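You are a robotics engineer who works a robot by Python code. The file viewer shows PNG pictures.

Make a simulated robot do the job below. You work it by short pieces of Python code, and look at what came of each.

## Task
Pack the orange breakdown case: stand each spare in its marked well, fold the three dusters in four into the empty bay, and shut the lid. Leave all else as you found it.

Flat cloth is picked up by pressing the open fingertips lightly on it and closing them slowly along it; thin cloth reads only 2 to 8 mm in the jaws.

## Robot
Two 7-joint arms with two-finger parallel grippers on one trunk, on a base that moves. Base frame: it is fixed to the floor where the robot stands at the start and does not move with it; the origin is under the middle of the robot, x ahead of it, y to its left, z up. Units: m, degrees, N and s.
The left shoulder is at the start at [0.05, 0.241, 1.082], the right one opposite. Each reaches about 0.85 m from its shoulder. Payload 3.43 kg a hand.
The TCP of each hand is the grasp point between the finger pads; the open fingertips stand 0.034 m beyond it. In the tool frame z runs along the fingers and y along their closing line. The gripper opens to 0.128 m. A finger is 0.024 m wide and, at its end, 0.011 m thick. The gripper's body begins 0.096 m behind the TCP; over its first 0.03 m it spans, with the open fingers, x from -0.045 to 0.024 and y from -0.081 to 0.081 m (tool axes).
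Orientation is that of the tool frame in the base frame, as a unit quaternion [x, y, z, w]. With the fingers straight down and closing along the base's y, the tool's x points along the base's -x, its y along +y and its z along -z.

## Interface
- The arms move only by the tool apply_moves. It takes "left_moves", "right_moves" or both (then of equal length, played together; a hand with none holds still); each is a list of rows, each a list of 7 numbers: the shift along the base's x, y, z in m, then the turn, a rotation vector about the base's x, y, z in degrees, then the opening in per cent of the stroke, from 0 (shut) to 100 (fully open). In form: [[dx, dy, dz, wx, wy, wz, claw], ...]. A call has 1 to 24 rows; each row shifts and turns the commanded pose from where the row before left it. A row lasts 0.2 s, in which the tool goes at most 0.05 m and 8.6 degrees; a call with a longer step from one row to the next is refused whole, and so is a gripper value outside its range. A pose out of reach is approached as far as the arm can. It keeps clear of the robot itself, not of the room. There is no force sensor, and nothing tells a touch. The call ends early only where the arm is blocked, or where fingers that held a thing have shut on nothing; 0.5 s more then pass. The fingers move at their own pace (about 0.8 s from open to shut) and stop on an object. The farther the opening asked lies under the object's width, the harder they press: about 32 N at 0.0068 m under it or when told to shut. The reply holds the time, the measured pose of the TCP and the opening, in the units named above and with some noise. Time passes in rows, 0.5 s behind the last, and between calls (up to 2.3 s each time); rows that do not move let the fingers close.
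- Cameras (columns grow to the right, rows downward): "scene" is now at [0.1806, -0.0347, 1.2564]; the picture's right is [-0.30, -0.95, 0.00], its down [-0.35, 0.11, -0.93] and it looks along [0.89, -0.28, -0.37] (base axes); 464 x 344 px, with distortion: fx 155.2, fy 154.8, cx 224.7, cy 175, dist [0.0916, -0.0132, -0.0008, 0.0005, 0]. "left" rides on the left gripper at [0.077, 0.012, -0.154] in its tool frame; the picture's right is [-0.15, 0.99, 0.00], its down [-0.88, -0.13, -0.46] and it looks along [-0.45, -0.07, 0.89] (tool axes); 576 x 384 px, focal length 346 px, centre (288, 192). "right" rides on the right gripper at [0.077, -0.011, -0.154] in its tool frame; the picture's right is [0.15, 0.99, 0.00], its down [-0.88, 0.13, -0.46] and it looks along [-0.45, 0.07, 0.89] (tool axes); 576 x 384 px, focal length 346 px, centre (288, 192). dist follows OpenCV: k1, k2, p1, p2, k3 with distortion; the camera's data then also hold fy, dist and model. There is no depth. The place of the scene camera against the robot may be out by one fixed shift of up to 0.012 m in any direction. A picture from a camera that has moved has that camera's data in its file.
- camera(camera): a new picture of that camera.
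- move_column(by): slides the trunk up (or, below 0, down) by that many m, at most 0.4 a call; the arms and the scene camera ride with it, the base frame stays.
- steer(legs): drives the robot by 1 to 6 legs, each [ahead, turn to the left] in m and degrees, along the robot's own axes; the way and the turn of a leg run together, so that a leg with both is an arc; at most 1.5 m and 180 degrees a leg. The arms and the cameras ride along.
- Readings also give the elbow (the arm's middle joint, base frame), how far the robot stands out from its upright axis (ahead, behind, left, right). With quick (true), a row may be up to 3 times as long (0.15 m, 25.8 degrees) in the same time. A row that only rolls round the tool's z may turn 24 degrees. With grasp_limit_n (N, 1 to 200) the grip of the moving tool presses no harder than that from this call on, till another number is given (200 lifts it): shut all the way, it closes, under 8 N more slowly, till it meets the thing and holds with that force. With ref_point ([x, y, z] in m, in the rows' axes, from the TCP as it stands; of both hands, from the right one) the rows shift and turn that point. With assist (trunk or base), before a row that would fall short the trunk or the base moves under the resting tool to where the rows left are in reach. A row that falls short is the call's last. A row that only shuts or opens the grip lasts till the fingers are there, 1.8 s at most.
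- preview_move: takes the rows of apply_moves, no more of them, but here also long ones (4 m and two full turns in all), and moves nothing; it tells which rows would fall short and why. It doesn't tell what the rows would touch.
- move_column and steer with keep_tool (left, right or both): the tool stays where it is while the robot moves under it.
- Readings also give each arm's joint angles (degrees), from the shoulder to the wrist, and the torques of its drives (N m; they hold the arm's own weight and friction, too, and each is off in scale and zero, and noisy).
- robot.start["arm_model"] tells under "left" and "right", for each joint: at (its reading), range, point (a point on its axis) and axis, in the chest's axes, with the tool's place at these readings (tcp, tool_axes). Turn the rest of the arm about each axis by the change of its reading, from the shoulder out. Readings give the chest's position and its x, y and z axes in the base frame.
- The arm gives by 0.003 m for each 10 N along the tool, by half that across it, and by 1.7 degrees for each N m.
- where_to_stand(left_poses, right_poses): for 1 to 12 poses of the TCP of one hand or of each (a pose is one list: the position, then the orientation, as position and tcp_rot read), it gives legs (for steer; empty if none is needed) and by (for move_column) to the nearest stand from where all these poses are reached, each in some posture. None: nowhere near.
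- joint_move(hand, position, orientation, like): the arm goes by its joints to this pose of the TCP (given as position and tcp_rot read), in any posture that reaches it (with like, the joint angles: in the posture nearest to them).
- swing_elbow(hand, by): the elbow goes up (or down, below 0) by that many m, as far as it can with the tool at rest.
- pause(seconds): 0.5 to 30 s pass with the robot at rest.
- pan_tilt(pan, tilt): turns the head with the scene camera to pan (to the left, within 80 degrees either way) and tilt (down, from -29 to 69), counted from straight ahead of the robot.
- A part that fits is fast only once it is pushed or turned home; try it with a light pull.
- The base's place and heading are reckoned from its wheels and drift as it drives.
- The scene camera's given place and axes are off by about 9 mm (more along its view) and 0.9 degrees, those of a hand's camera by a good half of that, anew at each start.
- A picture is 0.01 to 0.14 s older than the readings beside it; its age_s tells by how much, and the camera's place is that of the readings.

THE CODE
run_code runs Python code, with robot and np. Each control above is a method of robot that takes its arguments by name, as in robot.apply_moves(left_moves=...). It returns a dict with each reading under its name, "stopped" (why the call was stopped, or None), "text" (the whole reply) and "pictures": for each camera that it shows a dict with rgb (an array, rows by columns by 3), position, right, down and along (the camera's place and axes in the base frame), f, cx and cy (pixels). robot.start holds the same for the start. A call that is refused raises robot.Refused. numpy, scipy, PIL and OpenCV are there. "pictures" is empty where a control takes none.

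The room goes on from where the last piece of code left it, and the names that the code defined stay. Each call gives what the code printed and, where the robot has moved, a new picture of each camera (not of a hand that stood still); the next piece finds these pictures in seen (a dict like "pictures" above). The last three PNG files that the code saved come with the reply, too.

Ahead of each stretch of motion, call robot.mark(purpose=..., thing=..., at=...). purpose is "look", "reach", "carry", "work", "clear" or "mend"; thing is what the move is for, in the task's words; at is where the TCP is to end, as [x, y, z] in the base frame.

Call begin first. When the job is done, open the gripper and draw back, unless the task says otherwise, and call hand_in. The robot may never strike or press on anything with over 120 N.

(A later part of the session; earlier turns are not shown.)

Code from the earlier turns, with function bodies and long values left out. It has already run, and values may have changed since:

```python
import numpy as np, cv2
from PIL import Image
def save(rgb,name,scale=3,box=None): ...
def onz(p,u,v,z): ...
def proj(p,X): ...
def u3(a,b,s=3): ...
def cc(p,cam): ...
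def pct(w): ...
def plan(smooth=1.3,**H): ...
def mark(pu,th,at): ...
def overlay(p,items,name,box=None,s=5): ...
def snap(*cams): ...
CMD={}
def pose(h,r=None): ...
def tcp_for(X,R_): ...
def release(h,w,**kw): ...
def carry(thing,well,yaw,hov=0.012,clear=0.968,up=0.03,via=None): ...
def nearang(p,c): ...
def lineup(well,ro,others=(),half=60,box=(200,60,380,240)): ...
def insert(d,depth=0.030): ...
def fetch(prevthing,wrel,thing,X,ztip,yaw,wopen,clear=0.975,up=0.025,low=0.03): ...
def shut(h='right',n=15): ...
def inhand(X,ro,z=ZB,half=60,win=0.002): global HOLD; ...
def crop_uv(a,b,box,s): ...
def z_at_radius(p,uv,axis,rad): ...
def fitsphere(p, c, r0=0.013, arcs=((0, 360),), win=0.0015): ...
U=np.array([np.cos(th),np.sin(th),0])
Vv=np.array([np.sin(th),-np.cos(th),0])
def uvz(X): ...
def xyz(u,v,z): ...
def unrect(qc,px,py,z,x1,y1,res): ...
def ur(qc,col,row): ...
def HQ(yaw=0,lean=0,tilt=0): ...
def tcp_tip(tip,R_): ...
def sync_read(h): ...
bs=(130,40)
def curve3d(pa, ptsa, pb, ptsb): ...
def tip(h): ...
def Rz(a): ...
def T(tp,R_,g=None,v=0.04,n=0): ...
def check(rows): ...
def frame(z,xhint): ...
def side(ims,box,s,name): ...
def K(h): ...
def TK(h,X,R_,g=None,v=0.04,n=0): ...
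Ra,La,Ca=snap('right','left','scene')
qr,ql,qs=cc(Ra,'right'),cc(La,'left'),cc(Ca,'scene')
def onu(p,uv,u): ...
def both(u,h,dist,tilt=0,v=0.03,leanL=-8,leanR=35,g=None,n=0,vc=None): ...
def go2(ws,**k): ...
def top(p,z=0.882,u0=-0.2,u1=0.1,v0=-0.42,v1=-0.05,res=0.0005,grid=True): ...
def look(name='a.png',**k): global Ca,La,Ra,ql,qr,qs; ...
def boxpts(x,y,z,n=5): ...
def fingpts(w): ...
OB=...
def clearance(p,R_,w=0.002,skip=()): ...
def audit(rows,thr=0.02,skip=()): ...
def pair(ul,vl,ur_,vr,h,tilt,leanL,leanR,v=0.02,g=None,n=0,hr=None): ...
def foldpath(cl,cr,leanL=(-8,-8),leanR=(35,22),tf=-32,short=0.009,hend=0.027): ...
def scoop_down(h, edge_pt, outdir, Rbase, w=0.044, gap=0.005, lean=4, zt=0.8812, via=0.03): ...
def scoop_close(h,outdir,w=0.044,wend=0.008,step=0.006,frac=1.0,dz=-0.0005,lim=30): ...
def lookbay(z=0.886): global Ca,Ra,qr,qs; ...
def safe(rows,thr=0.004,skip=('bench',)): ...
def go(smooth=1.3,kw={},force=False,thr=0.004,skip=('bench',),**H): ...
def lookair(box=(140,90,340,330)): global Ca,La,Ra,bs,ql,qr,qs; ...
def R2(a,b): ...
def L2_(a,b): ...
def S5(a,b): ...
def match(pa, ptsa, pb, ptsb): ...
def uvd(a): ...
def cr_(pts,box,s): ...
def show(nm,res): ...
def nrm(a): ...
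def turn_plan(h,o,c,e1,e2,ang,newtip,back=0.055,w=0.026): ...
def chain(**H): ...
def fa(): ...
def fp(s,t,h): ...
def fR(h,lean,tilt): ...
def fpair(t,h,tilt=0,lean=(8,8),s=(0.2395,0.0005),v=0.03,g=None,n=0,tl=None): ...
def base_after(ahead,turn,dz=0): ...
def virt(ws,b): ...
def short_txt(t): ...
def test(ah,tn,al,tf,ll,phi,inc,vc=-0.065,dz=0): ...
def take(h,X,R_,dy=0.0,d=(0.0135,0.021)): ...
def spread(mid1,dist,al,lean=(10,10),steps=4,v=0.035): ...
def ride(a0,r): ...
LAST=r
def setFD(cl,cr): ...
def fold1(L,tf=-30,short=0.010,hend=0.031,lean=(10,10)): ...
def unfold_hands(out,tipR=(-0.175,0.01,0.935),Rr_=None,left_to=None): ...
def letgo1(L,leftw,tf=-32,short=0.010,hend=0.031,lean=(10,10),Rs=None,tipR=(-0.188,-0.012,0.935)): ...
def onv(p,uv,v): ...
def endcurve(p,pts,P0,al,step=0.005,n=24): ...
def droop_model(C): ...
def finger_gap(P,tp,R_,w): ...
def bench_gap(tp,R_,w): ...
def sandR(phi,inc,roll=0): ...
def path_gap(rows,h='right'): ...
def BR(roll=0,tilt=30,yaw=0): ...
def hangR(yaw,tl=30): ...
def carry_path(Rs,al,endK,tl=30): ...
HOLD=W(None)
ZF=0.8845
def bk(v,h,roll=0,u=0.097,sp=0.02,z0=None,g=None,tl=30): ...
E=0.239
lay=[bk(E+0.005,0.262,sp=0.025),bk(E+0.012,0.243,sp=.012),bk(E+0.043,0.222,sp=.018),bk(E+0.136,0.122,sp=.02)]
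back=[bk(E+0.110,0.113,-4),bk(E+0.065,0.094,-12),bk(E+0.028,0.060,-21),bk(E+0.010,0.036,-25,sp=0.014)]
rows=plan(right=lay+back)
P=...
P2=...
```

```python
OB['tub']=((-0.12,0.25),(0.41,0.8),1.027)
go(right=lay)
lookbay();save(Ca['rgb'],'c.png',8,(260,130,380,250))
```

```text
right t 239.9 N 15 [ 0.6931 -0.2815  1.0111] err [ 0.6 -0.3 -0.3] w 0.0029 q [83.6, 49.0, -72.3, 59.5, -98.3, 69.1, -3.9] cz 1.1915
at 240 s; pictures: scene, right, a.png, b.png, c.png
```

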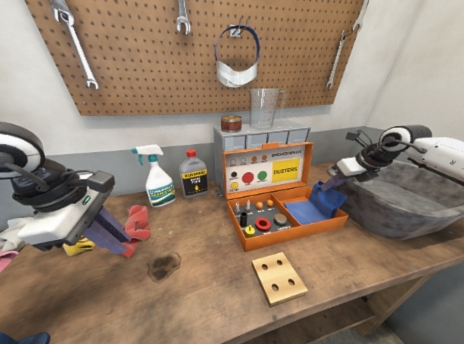

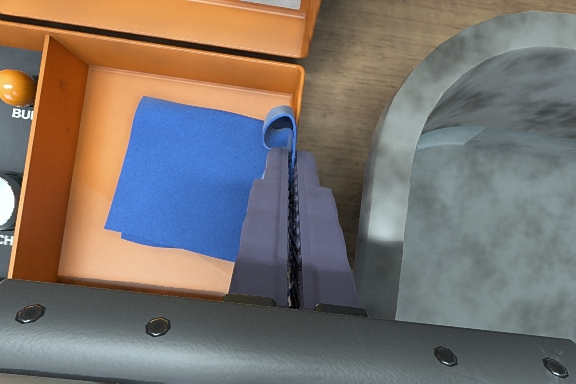

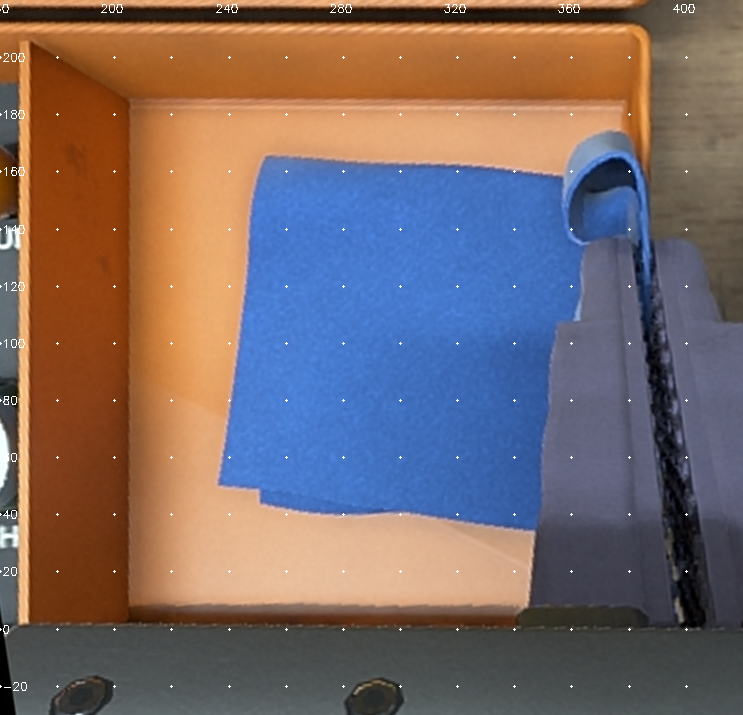

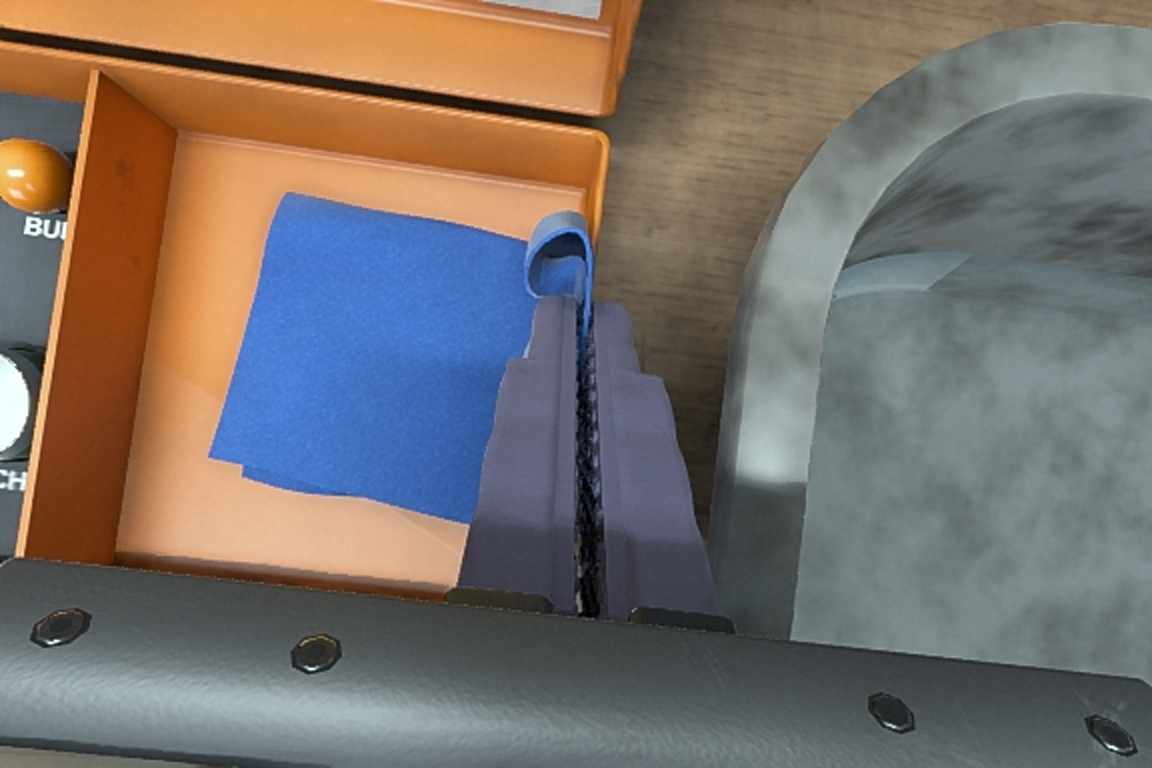

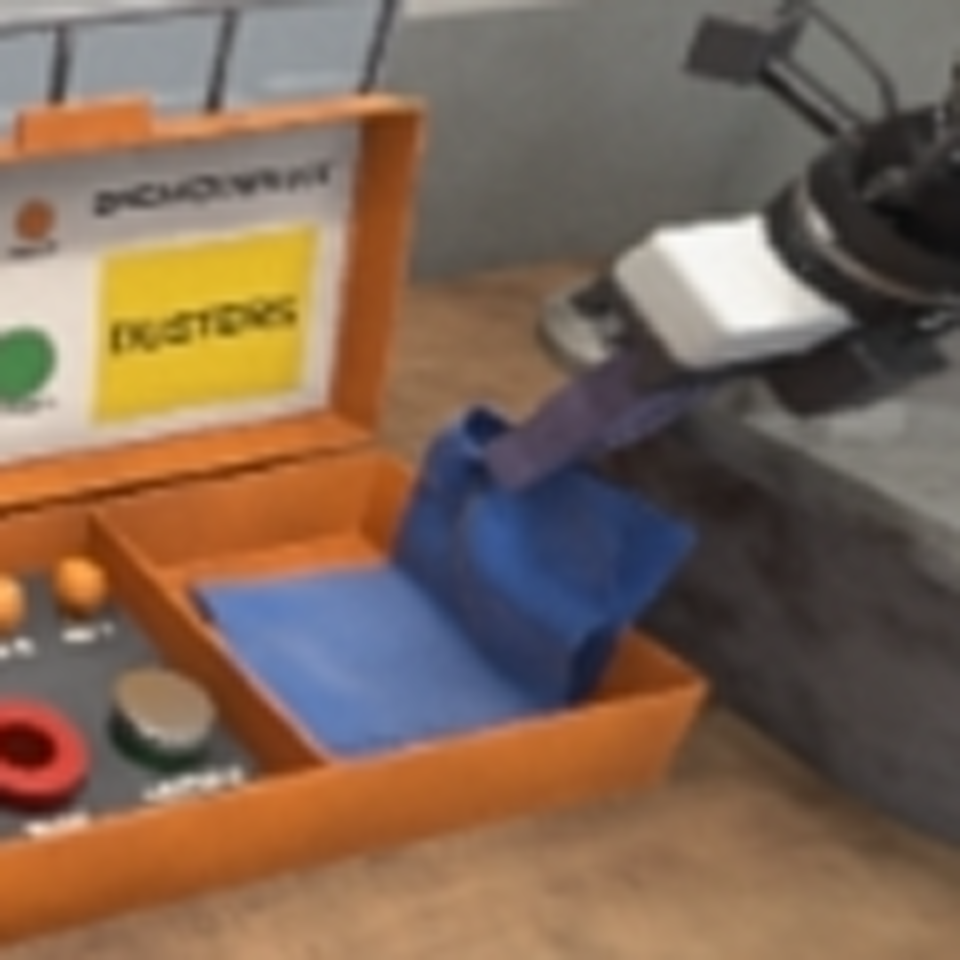

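```python
def fold2(Eu,Ev,yaw,z0=ZF,roll=-25,tl=27,hend=0.037,short=0.010):
    d=Rz(yaw).apply(Vv);ws=[]
    for s,h,f,sp in ((0.105,0.115,0.16,.02),(0.063,0.096,0.5,.02),(0.028,0.064,0.85,.02),(short,hend,1,.014)):
        ws.append(TK('right',xyz(Eu,Ev,z0+h)+d*s,BR(roll*f,30+(tl-30)*f,yaw*min(1,f*2)),None,sp))
    Re=ws[-1]['R']
    out=[TK('right',xyz(Eu,Ev,z0+hend+0.03)+d*(short-0.018),Re,None,0.016)]
    return ws,out
for roll,tl in ((-25,30),(-25,25),(-28,22),(-22,27)):
    ws,out=fold2(0.106,0.246,-6,roll=roll,tl=tl)
    rows=plan(right=ws);print(roll,tl,check(rows),{k:round(v,4) for k,v in clearance(ws[-1]['p'],ws[-1]['R'],0.016).items() if v<0.03},{k:round(v,4) for k,v in clearance(out[-1]['p'],out[-1]['R'],0.016).items() if v<0.03})
```

```text
-25 30 every row is in reach {'bench': np.float64(0.0054), 'front': 0.0185, 'div': 0.0034, 'spares2': 0.0136} {'div': 0.0075, 'spares2': 0.0205}
-25 25 every row is in reach {'bench': np.float64(0.0056), 'front': 0.0273, 'div': 0.0054, 'spares2': 0.018} {'div': 0.007, 'spares2': 0.022}
-28 22 every row is in reach {'bench': np.float64(0.0055), 'div': 0.0045, 'spares2': 0.0164} {'div': 0.0071, 'spares2': 0.0211}
-22 27 every row is in reach {'bench': np.float64(0.0058), 'front': 0.0262, 'div': 0.007, 'spares2': 0.021} {'div': 0.0068, 'spares2': 0.0231}
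at 240 s; pictures: scene
```

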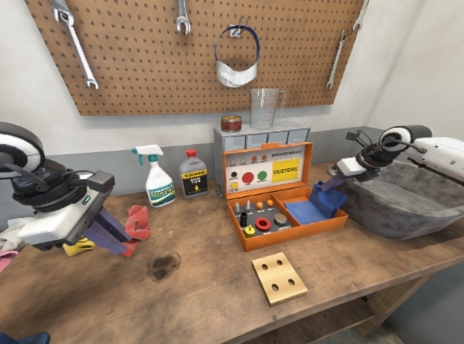

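```python
ws,out=fold2(0.106,0.246,-6,roll=-28,tl=25,hend=0.042,short=0.017)
print({k:round(v,4) for k,v in clearance(ws[-1]['p'],ws[-1]['R'],0.016).items() if v<0.03},{k:round(v,4) for k,v in clearance(out[-1]['p'],out[-1]['R'],0.016).items() if v<0.03})
mark('work','blue duster',ws[-1]['p'])
go(right=ws)
lookbay(0.89);save(Ca['rgb'],'c.png',8,(250,130,370,250))
```

```text
{'bench': np.float64(0.0103), 'front': 0.0265, 'div': 0.0107, 'spares2': 0.0176} {'div': 0.015, 'spares2': 0.0284}
right t 242.4 N 10 [ 0.7127 -0.1673  0.9309] err [ 1.  -0.1 -0.5] w 0.0029 q [83.0, 33.5, -91.9, 76.2, -131.4, 79.3, 35.8] cz 1.1909
at 242 s; pictures: scene, right, a.png, b.png, c.png
```

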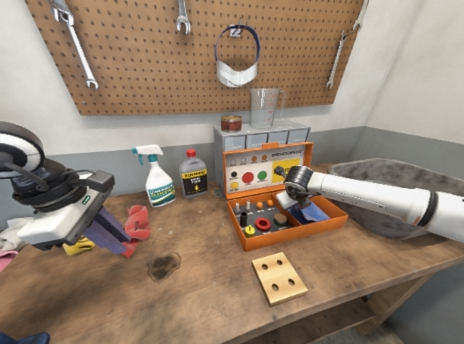

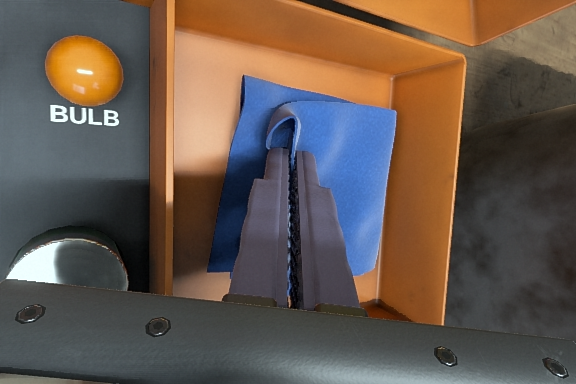

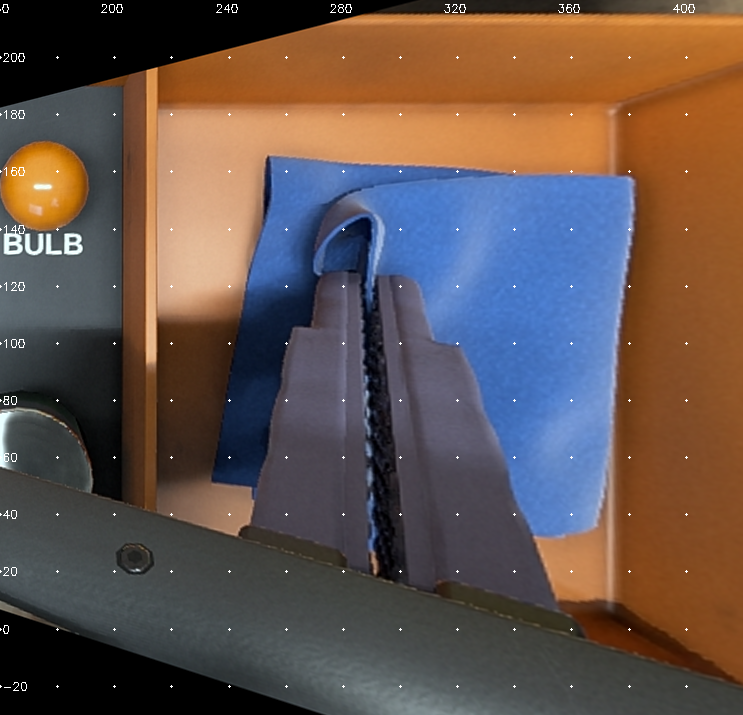

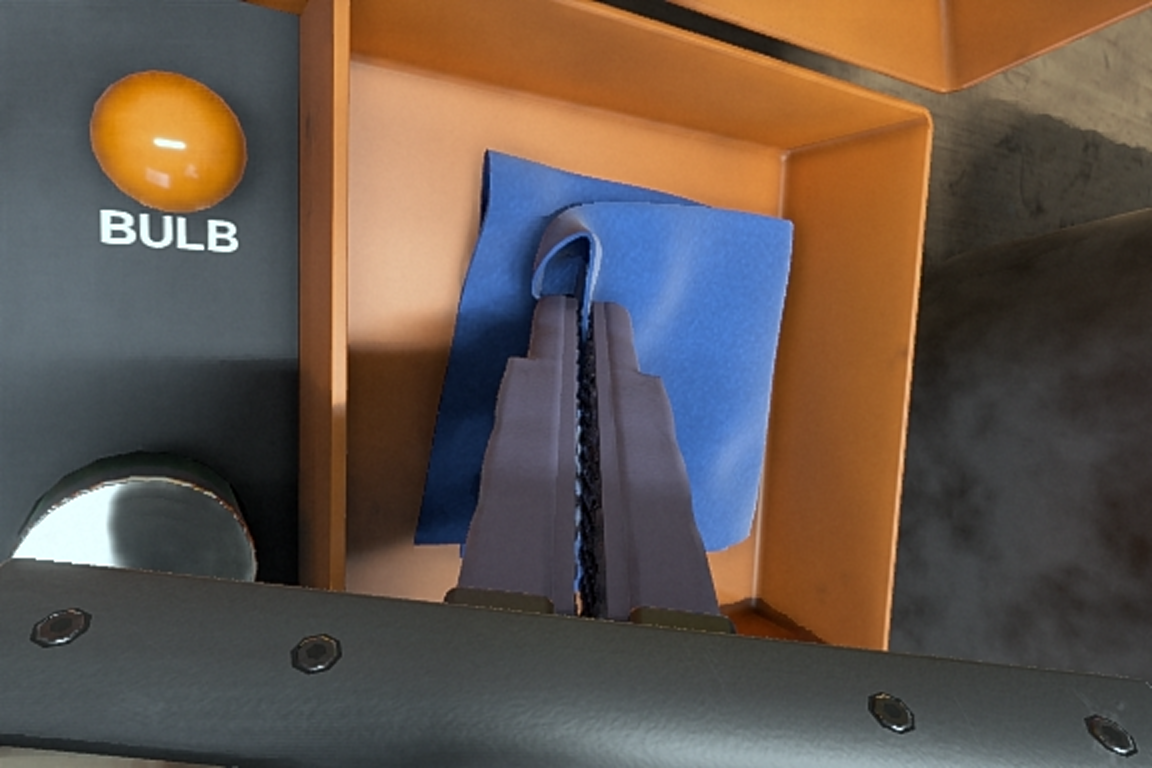

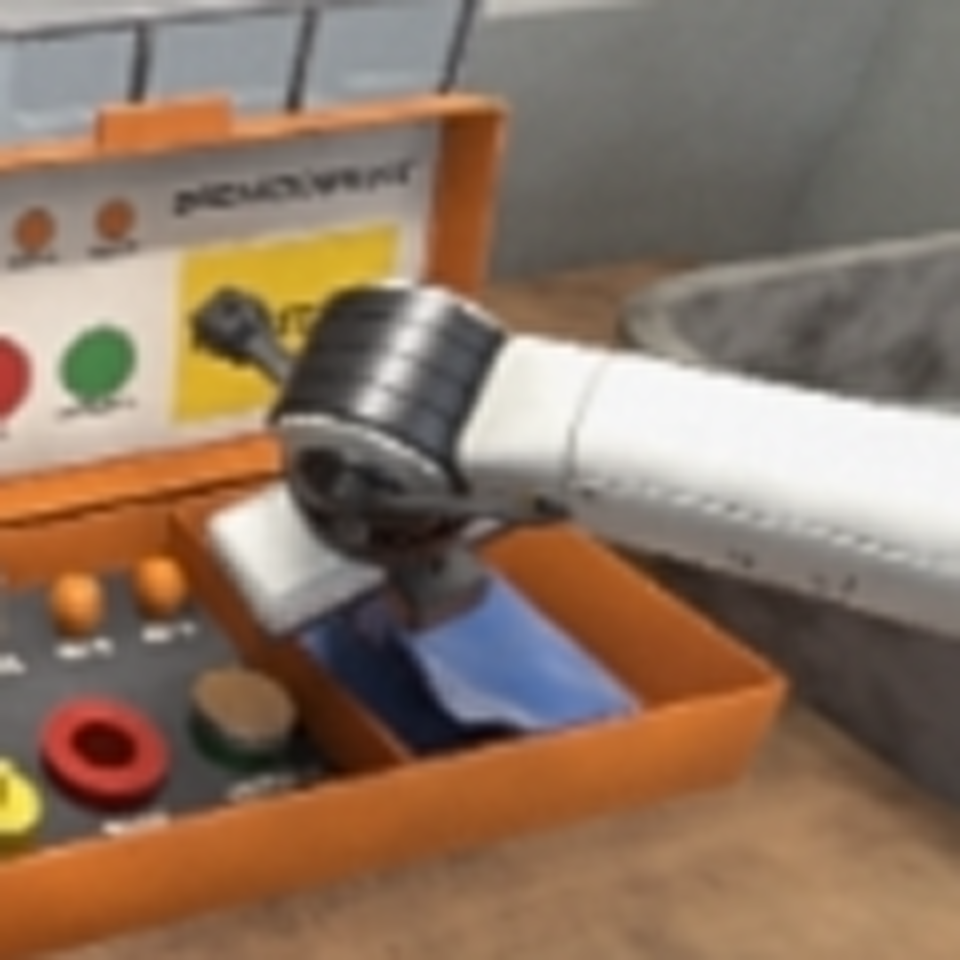

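```python
mark('clear','blue duster',xyz(0.03,0.24,1.05))
release('right',0.016)
go(right=out+[T(xyz(0.05,0.245,1.03),BR(-12,25,5),v=0.03)])
lookbay(0.892);save(Ca['rgb'],'c.png',8,(250,130,370,250))
```

```text
right t 245.1 N 8 [ 0.6526 -0.1415  1.0596] err [ 1.  -0.  -0.5] w 0.016 q [91.6, 50.7, -78.3, 94.5, -108.8, 84.6, 22.2] cz 1.1909
at 245 s; pictures: scene, right, a.png, b.png, c.png
```

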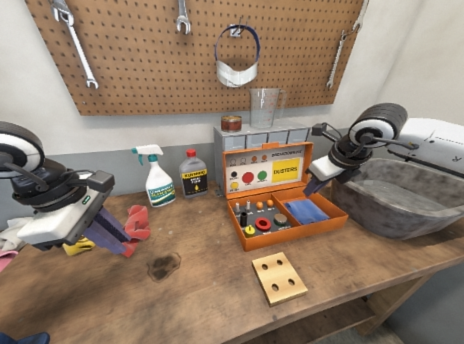

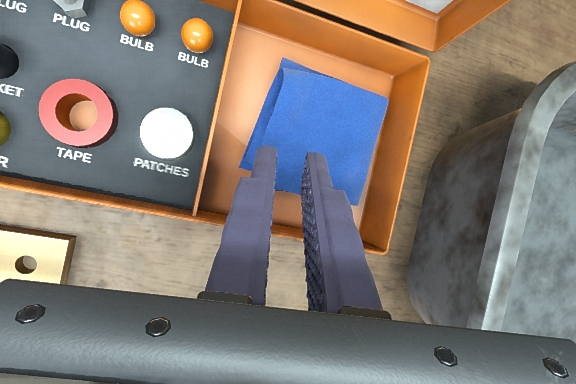

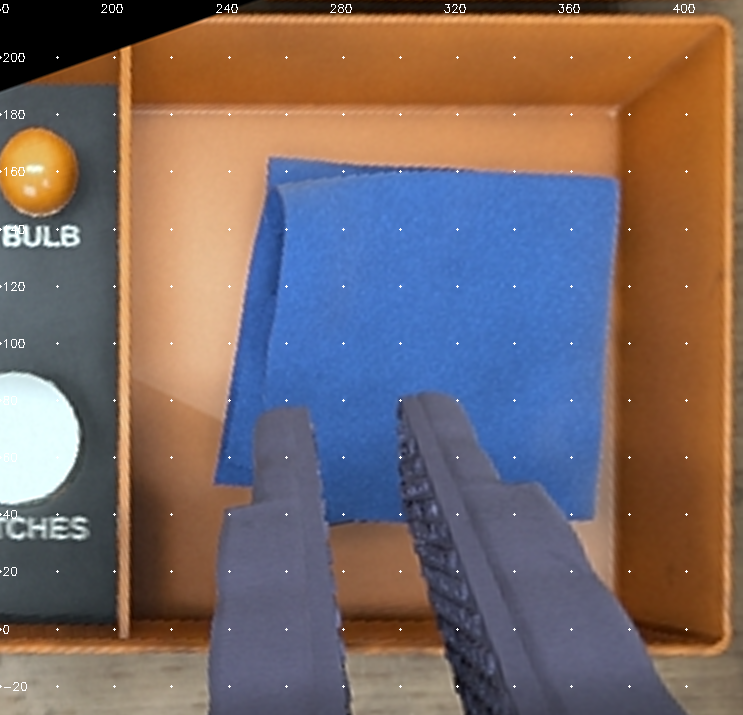

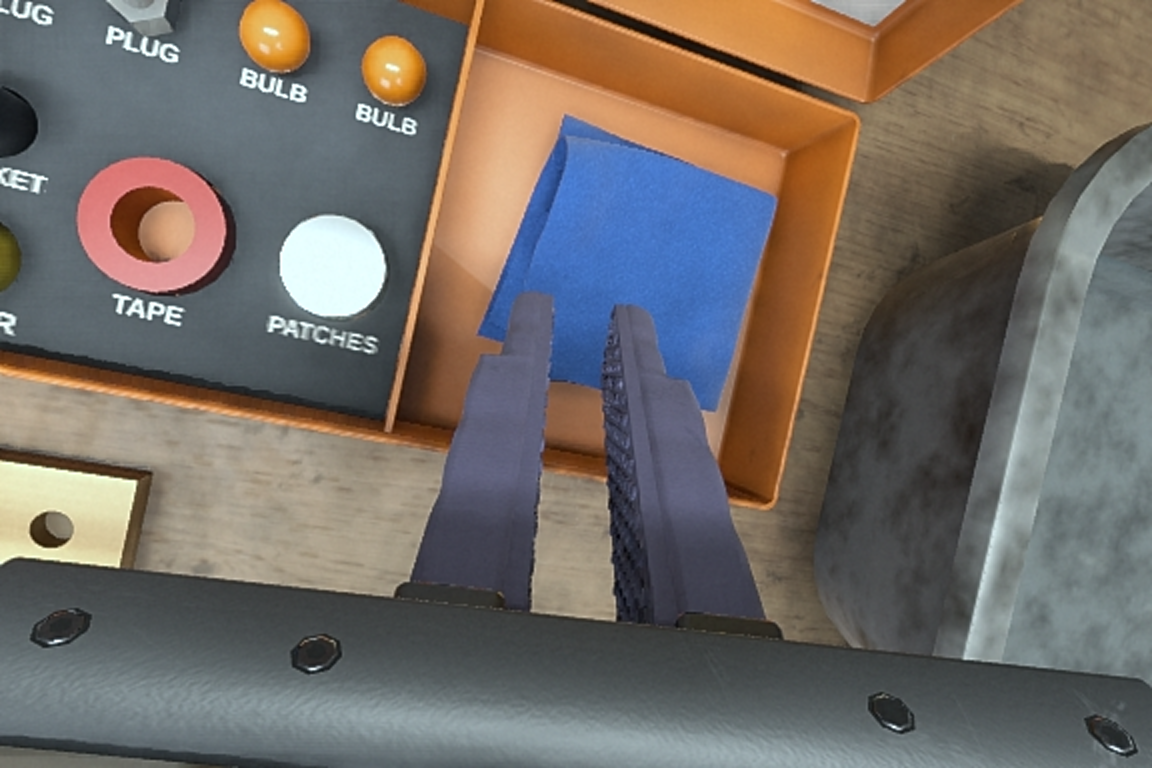

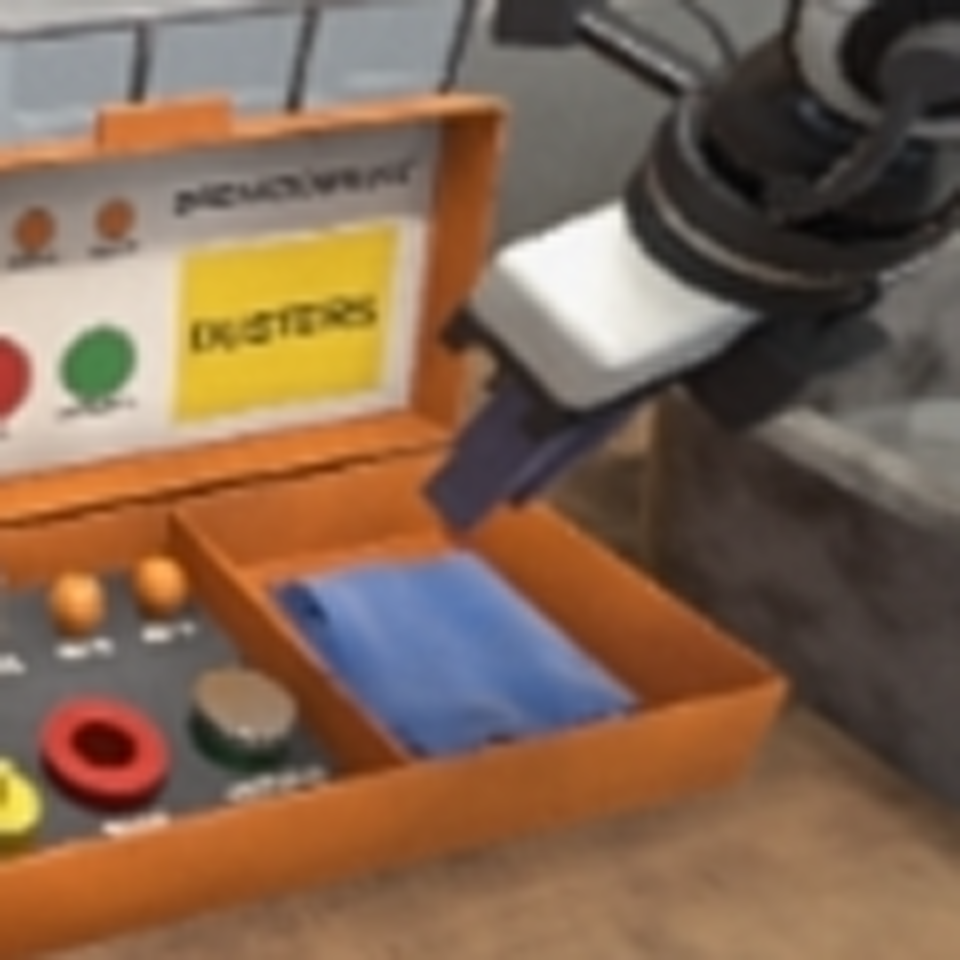

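```python
La,Ca=snap('left','scene');ql,qs=cc(La,'left'),cc(Ca,'scene')
kw=dict(z=0.886,u0=0.04,u1=0.40,v0=-0.44,v1=-0.24,res=0.0005)
ims=[]
for nm in ('Lred','Lred2','L2','L3'):
    p=globals()[nm];print(nm,uvz(p['position']))
    ims.append(top(cc(p,'left'),**kw))
ims.append(top(ql,**kw))
Image.fromarray(np.hstack(ims[:2]+ims[4:])).save('a.png');Image.fromarray(np.hstack(ims[2:4])).save('b.png')
save(Ca['rgb'],'c.png',10,(40,190,160,270))
```

```text
Lred [ 0.059  -0.2875  1.1887]
Lred2 [ 0.0591 -0.2877  1.2989]
L2 [-0.2001 -0.3166  1.4169]
L3 [-0.1112 -0.3178  1.4168]
at 245 s; pictures: a.png, b.png, c.png
```

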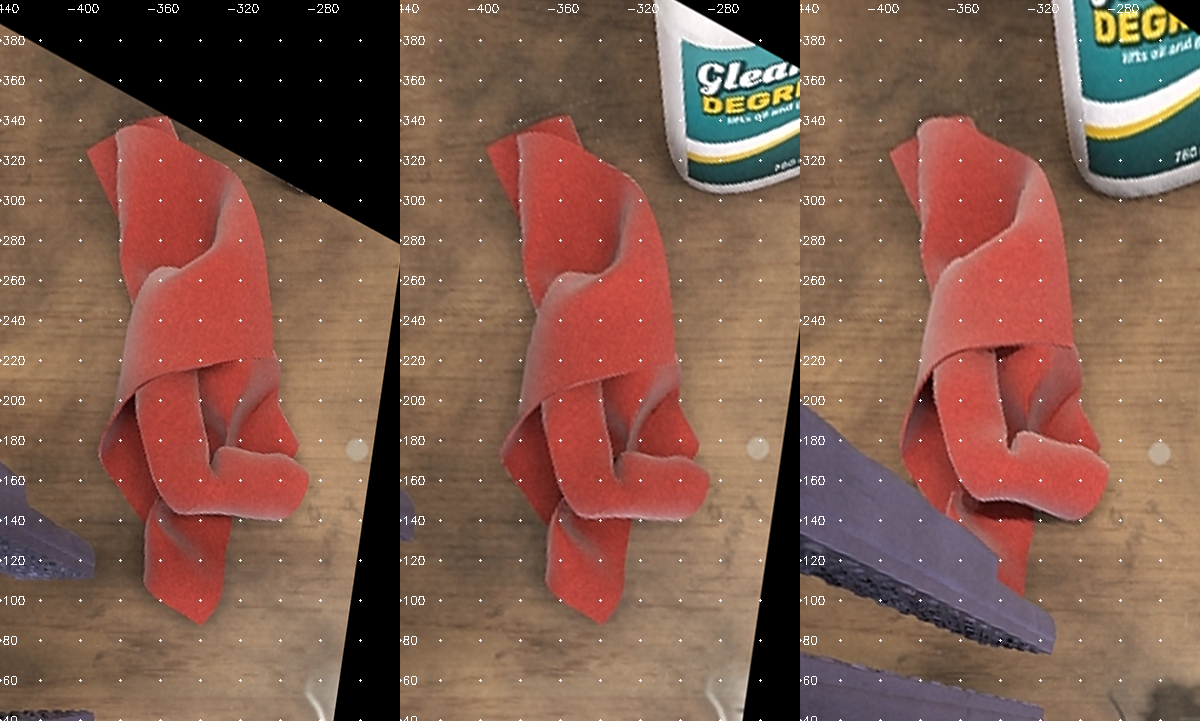

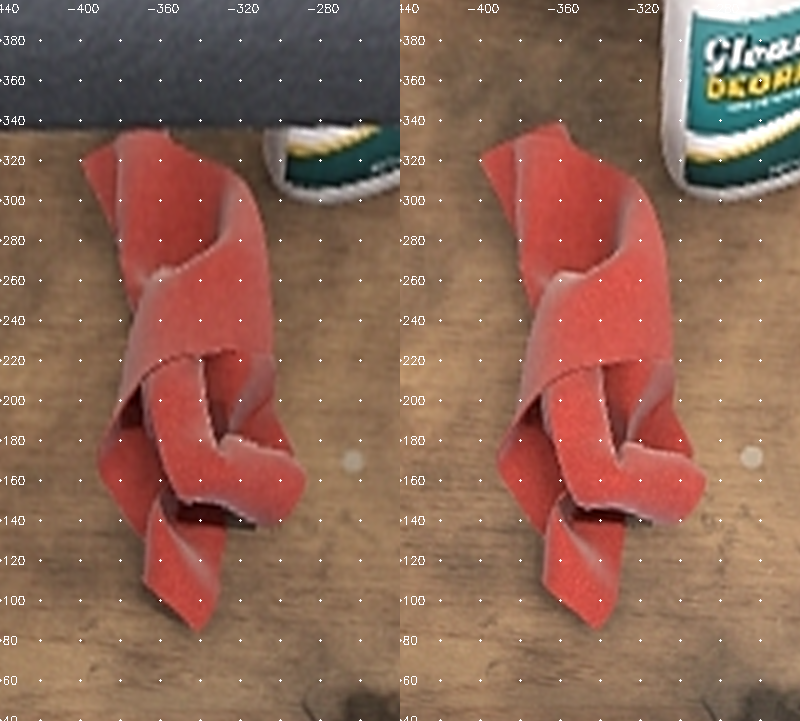

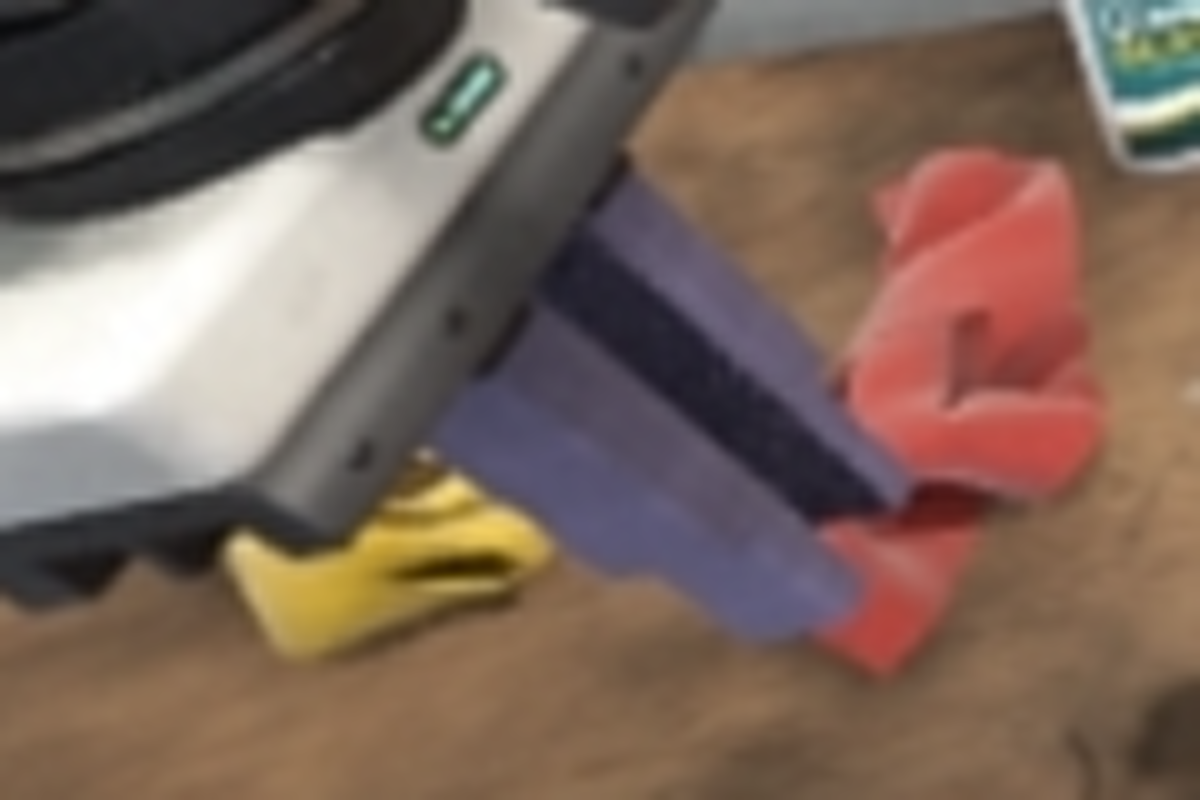

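```python
print(np.array(LAST['left_position'])-CMD['left'][0])
tipR=xyz(0.088,-0.340,0.88);od=Rz(14).apply(-U)
dzL=LAST['left_position'][2]-CMD['left'][0][2]
wl=scoop_down('left',tipR,od,HQ(104),w=0.030,gap=0.003,lean=2.5,zt=0.8795-dzL,via=0.04)
wr=[T(xyz(-0.01,0.10,1.10),HQ(-130,25,10)),T(xyz(-0.04,0.0,1.12),HQ(-100,45,0),pct(0.028)),HOLD]
rows=plan(left=wl,right=wr);print(check(rows));audit(rows,0.04)
mark('reach','red duster',wl[-1]['p'])
go(left=wl[:2],right=wr[:2])
La,Ra=snap('left','right');ql,qr=cc(La,'left'),cc(Ra,'right');save(La['rgb'],'a.png',4,(150,60,430,300));save(Ra['rgb'],'b.png',2)
```

```text
[ 0.0006 -0.0005  0.0014]
every row is in reach
left 14 {'bench': (-0.0031, 13)}
right 14 {}
left t 248.2 N 13 [0.772  0.432  0.9212] err [ 0.8 -0.   1.2] w 0.0298 q [109.0, 43.7, -125.0, 88.1, -77.0, 68.5, -24.8] cz 1.1911
right t 248.2 N 13 [0.5988 0.0803 1.1436] err [ 1.  -0.4 -0.4] w 0.0279 q [84.9, 40.2, -59.9, 85.4, -58.6, 90.2, -41.0] cz 1.1911
at 248 s; pictures: scene, right, left, a.png, b.png
```

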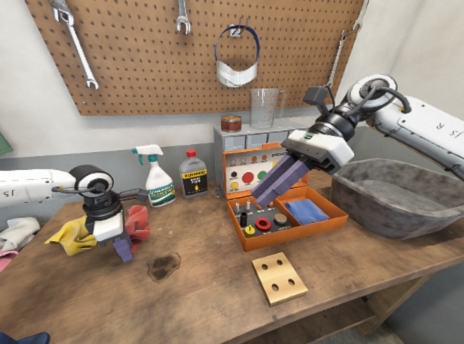

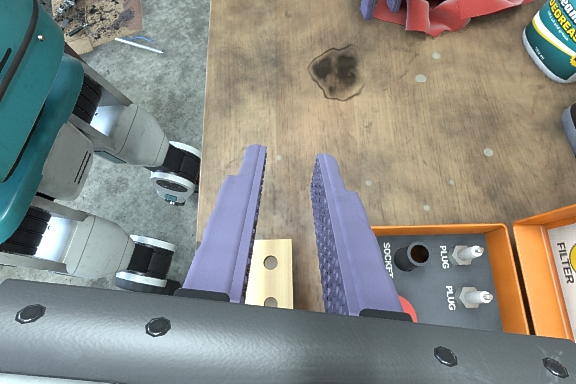

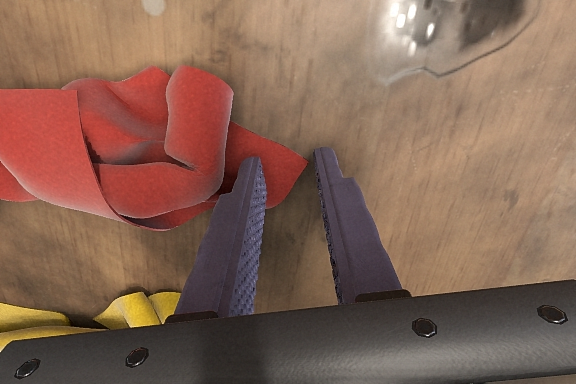

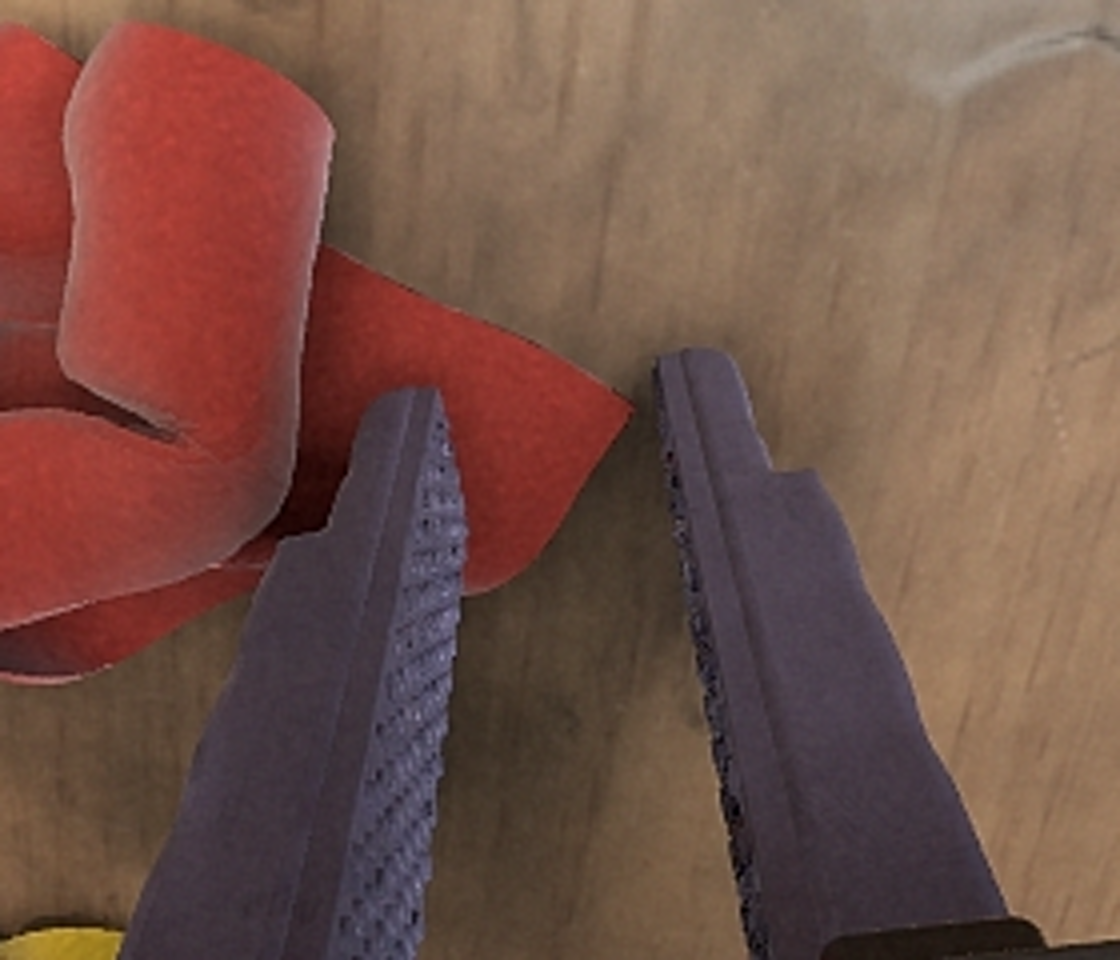

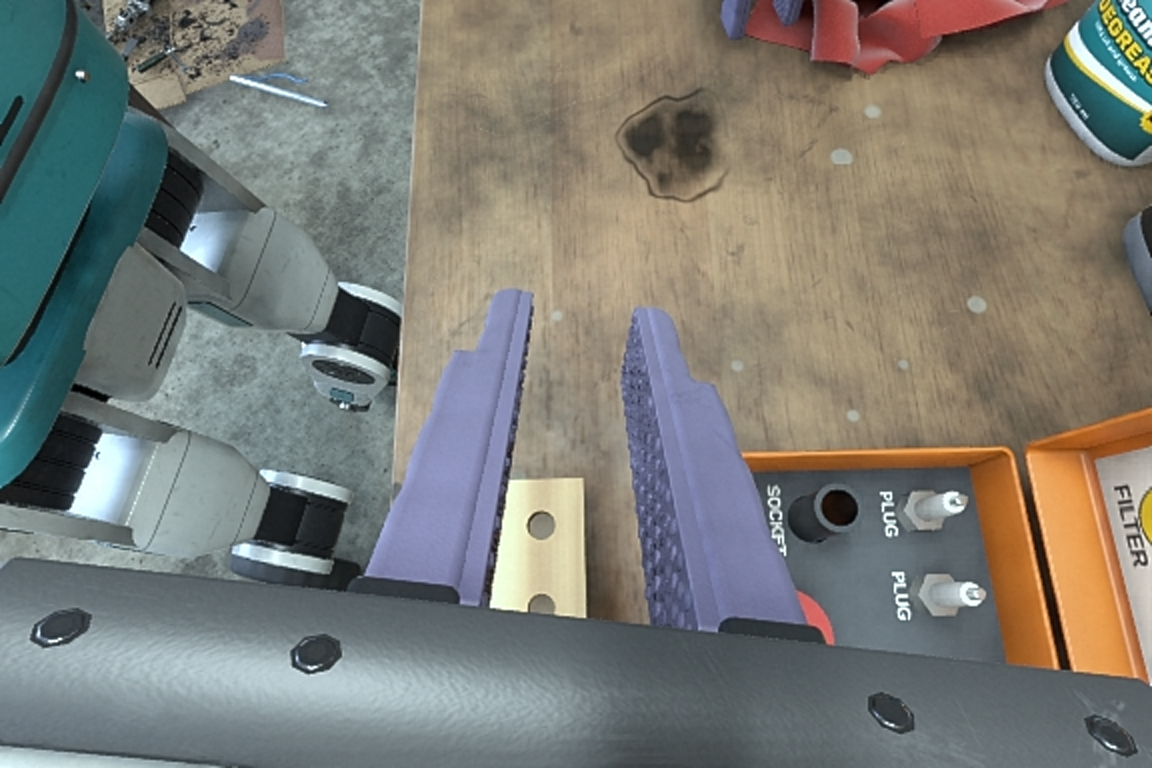

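```python
go(left=wl[2:])
scoop_close('left',od,w=0.030,step=0.005,frac=0.4,dz=-0.0003)
La,Ra=snap('left','right');ql,qr=cc(La,'left'),cc(Ra,'right');save(La['rgb'],'a.png',5,(190,70,400,250));save(Ra['rgb'],'b.png',8,(320,0,440,60))
```

```text
left t 248.9 N 3 [0.7722 0.4319 0.9152] err [ 1.  -0.1  3.2] w 0.0298 q [108.3, 43.6, -125.1, 87.9, -77.4, 67.8, -24.7] cz 1.1912
left t 250.8 N 6 [0.7764 0.4321 0.9153] err [ 0.9 -0.6  3.5] w 0.0017 q [108.0, 43.3, -124.9, 87.0, -77.4, 67.7, -25.2] cz 1.1911
at 251 s; pictures: scene, left, a.png, b.png
```

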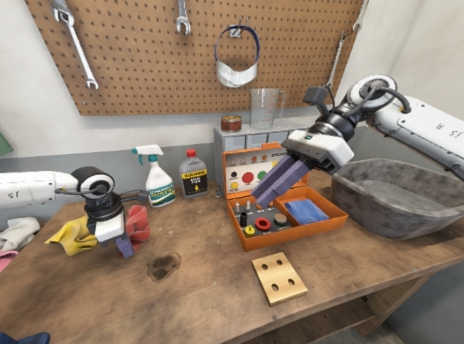

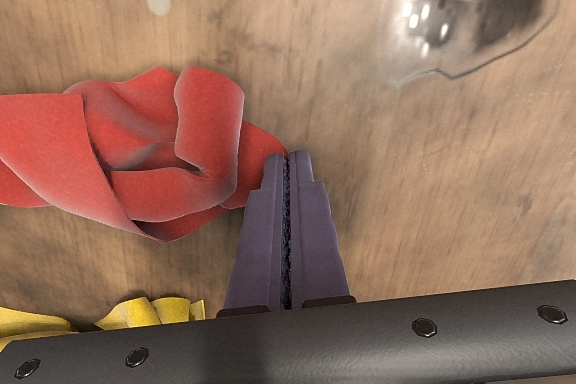

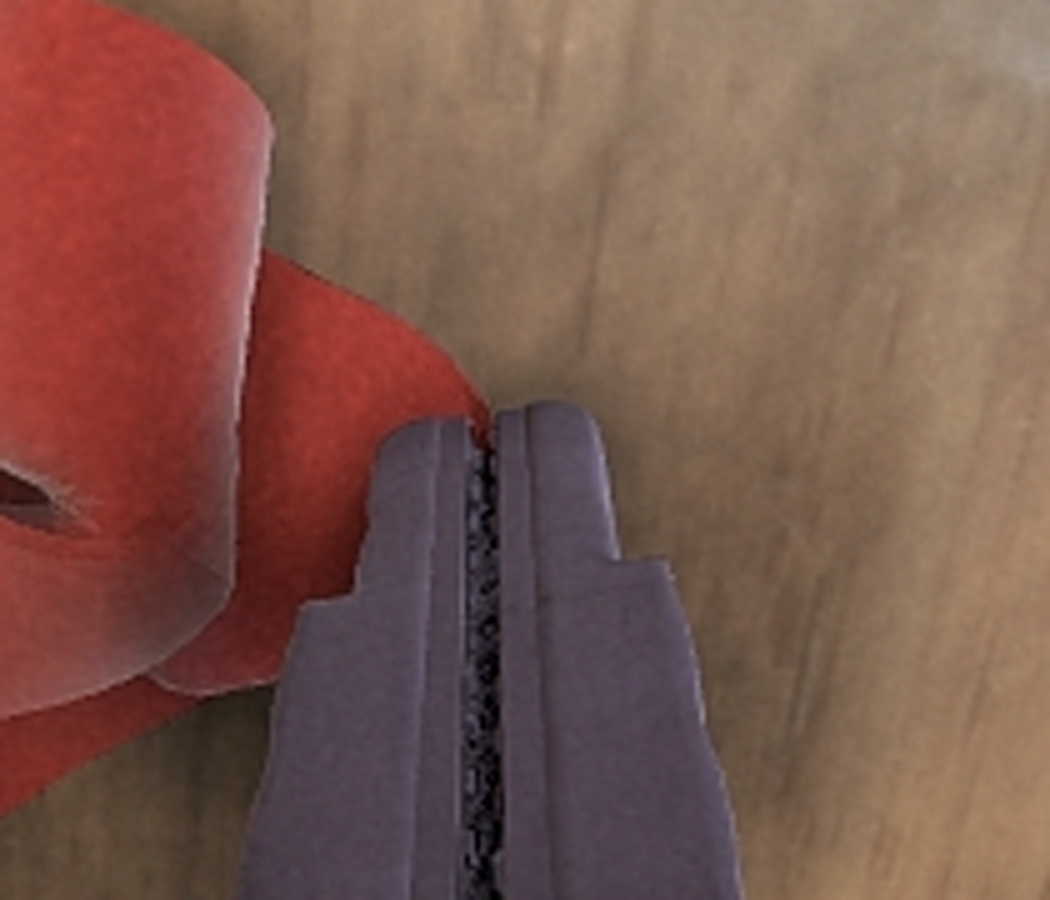

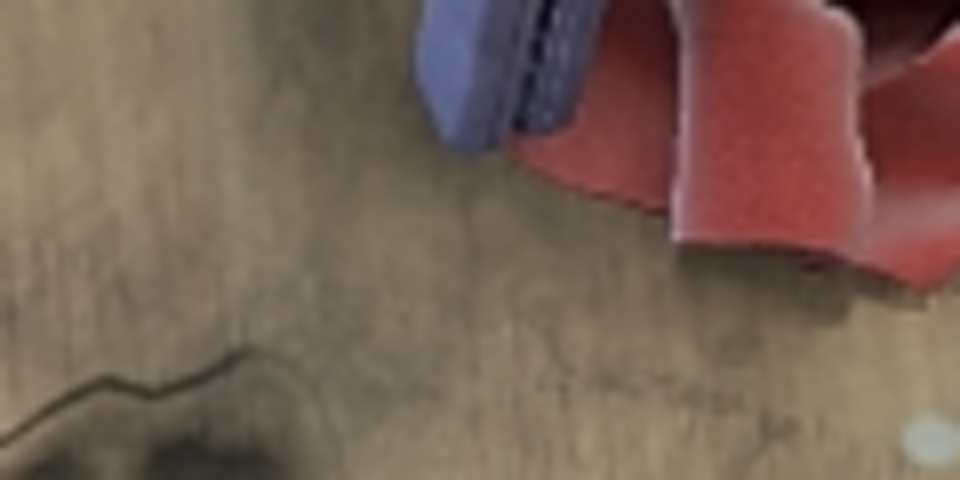

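```python
p0=tip('left')
wl=[T(p0+[0,0,0.02],CMD['left'][1],v=0.012),T(p0+uvd([0.0,0.0,0.12]),HQ(98,-3),v=0.03),T(xyz(0.01,-0.29,1.24),HQ(85,-10),v=0.035)]
wr=[HOLD,HOLD,T(xyz(-0.03,-0.05,1.14),HQ(-90,58))]
rows=plan(left=wl,right=wr);print(check(rows));audit(rows,0.04)
mark('carry','red duster',wl[-1]['p'])
go(left=wl,right=wr)
lookair((40,60,240,330))
```

```text
every row is in reach
left 14 {'bench': (0.002, 0)}
right 14 {}
left t 254.1 N 14 [0.6789 0.3939 1.2757] err [ 0.1 -0.3  2.2] w 0.0017 q [139.0, 39.9, -105.7, 77.7, -50.3, 105.7, -39.9] cz 1.1912
right t 254.1 N 14 [0.614  0.1248 1.1571] err [ 1.8  0.1 -0.9] w 0.0279 q [78.7, 36.5, -55.0, 84.9, -54.6, 82.8, -51.3] cz 1.1912
at 254 s; pictures: scene, right, left, a.png, b.png, c.png
```

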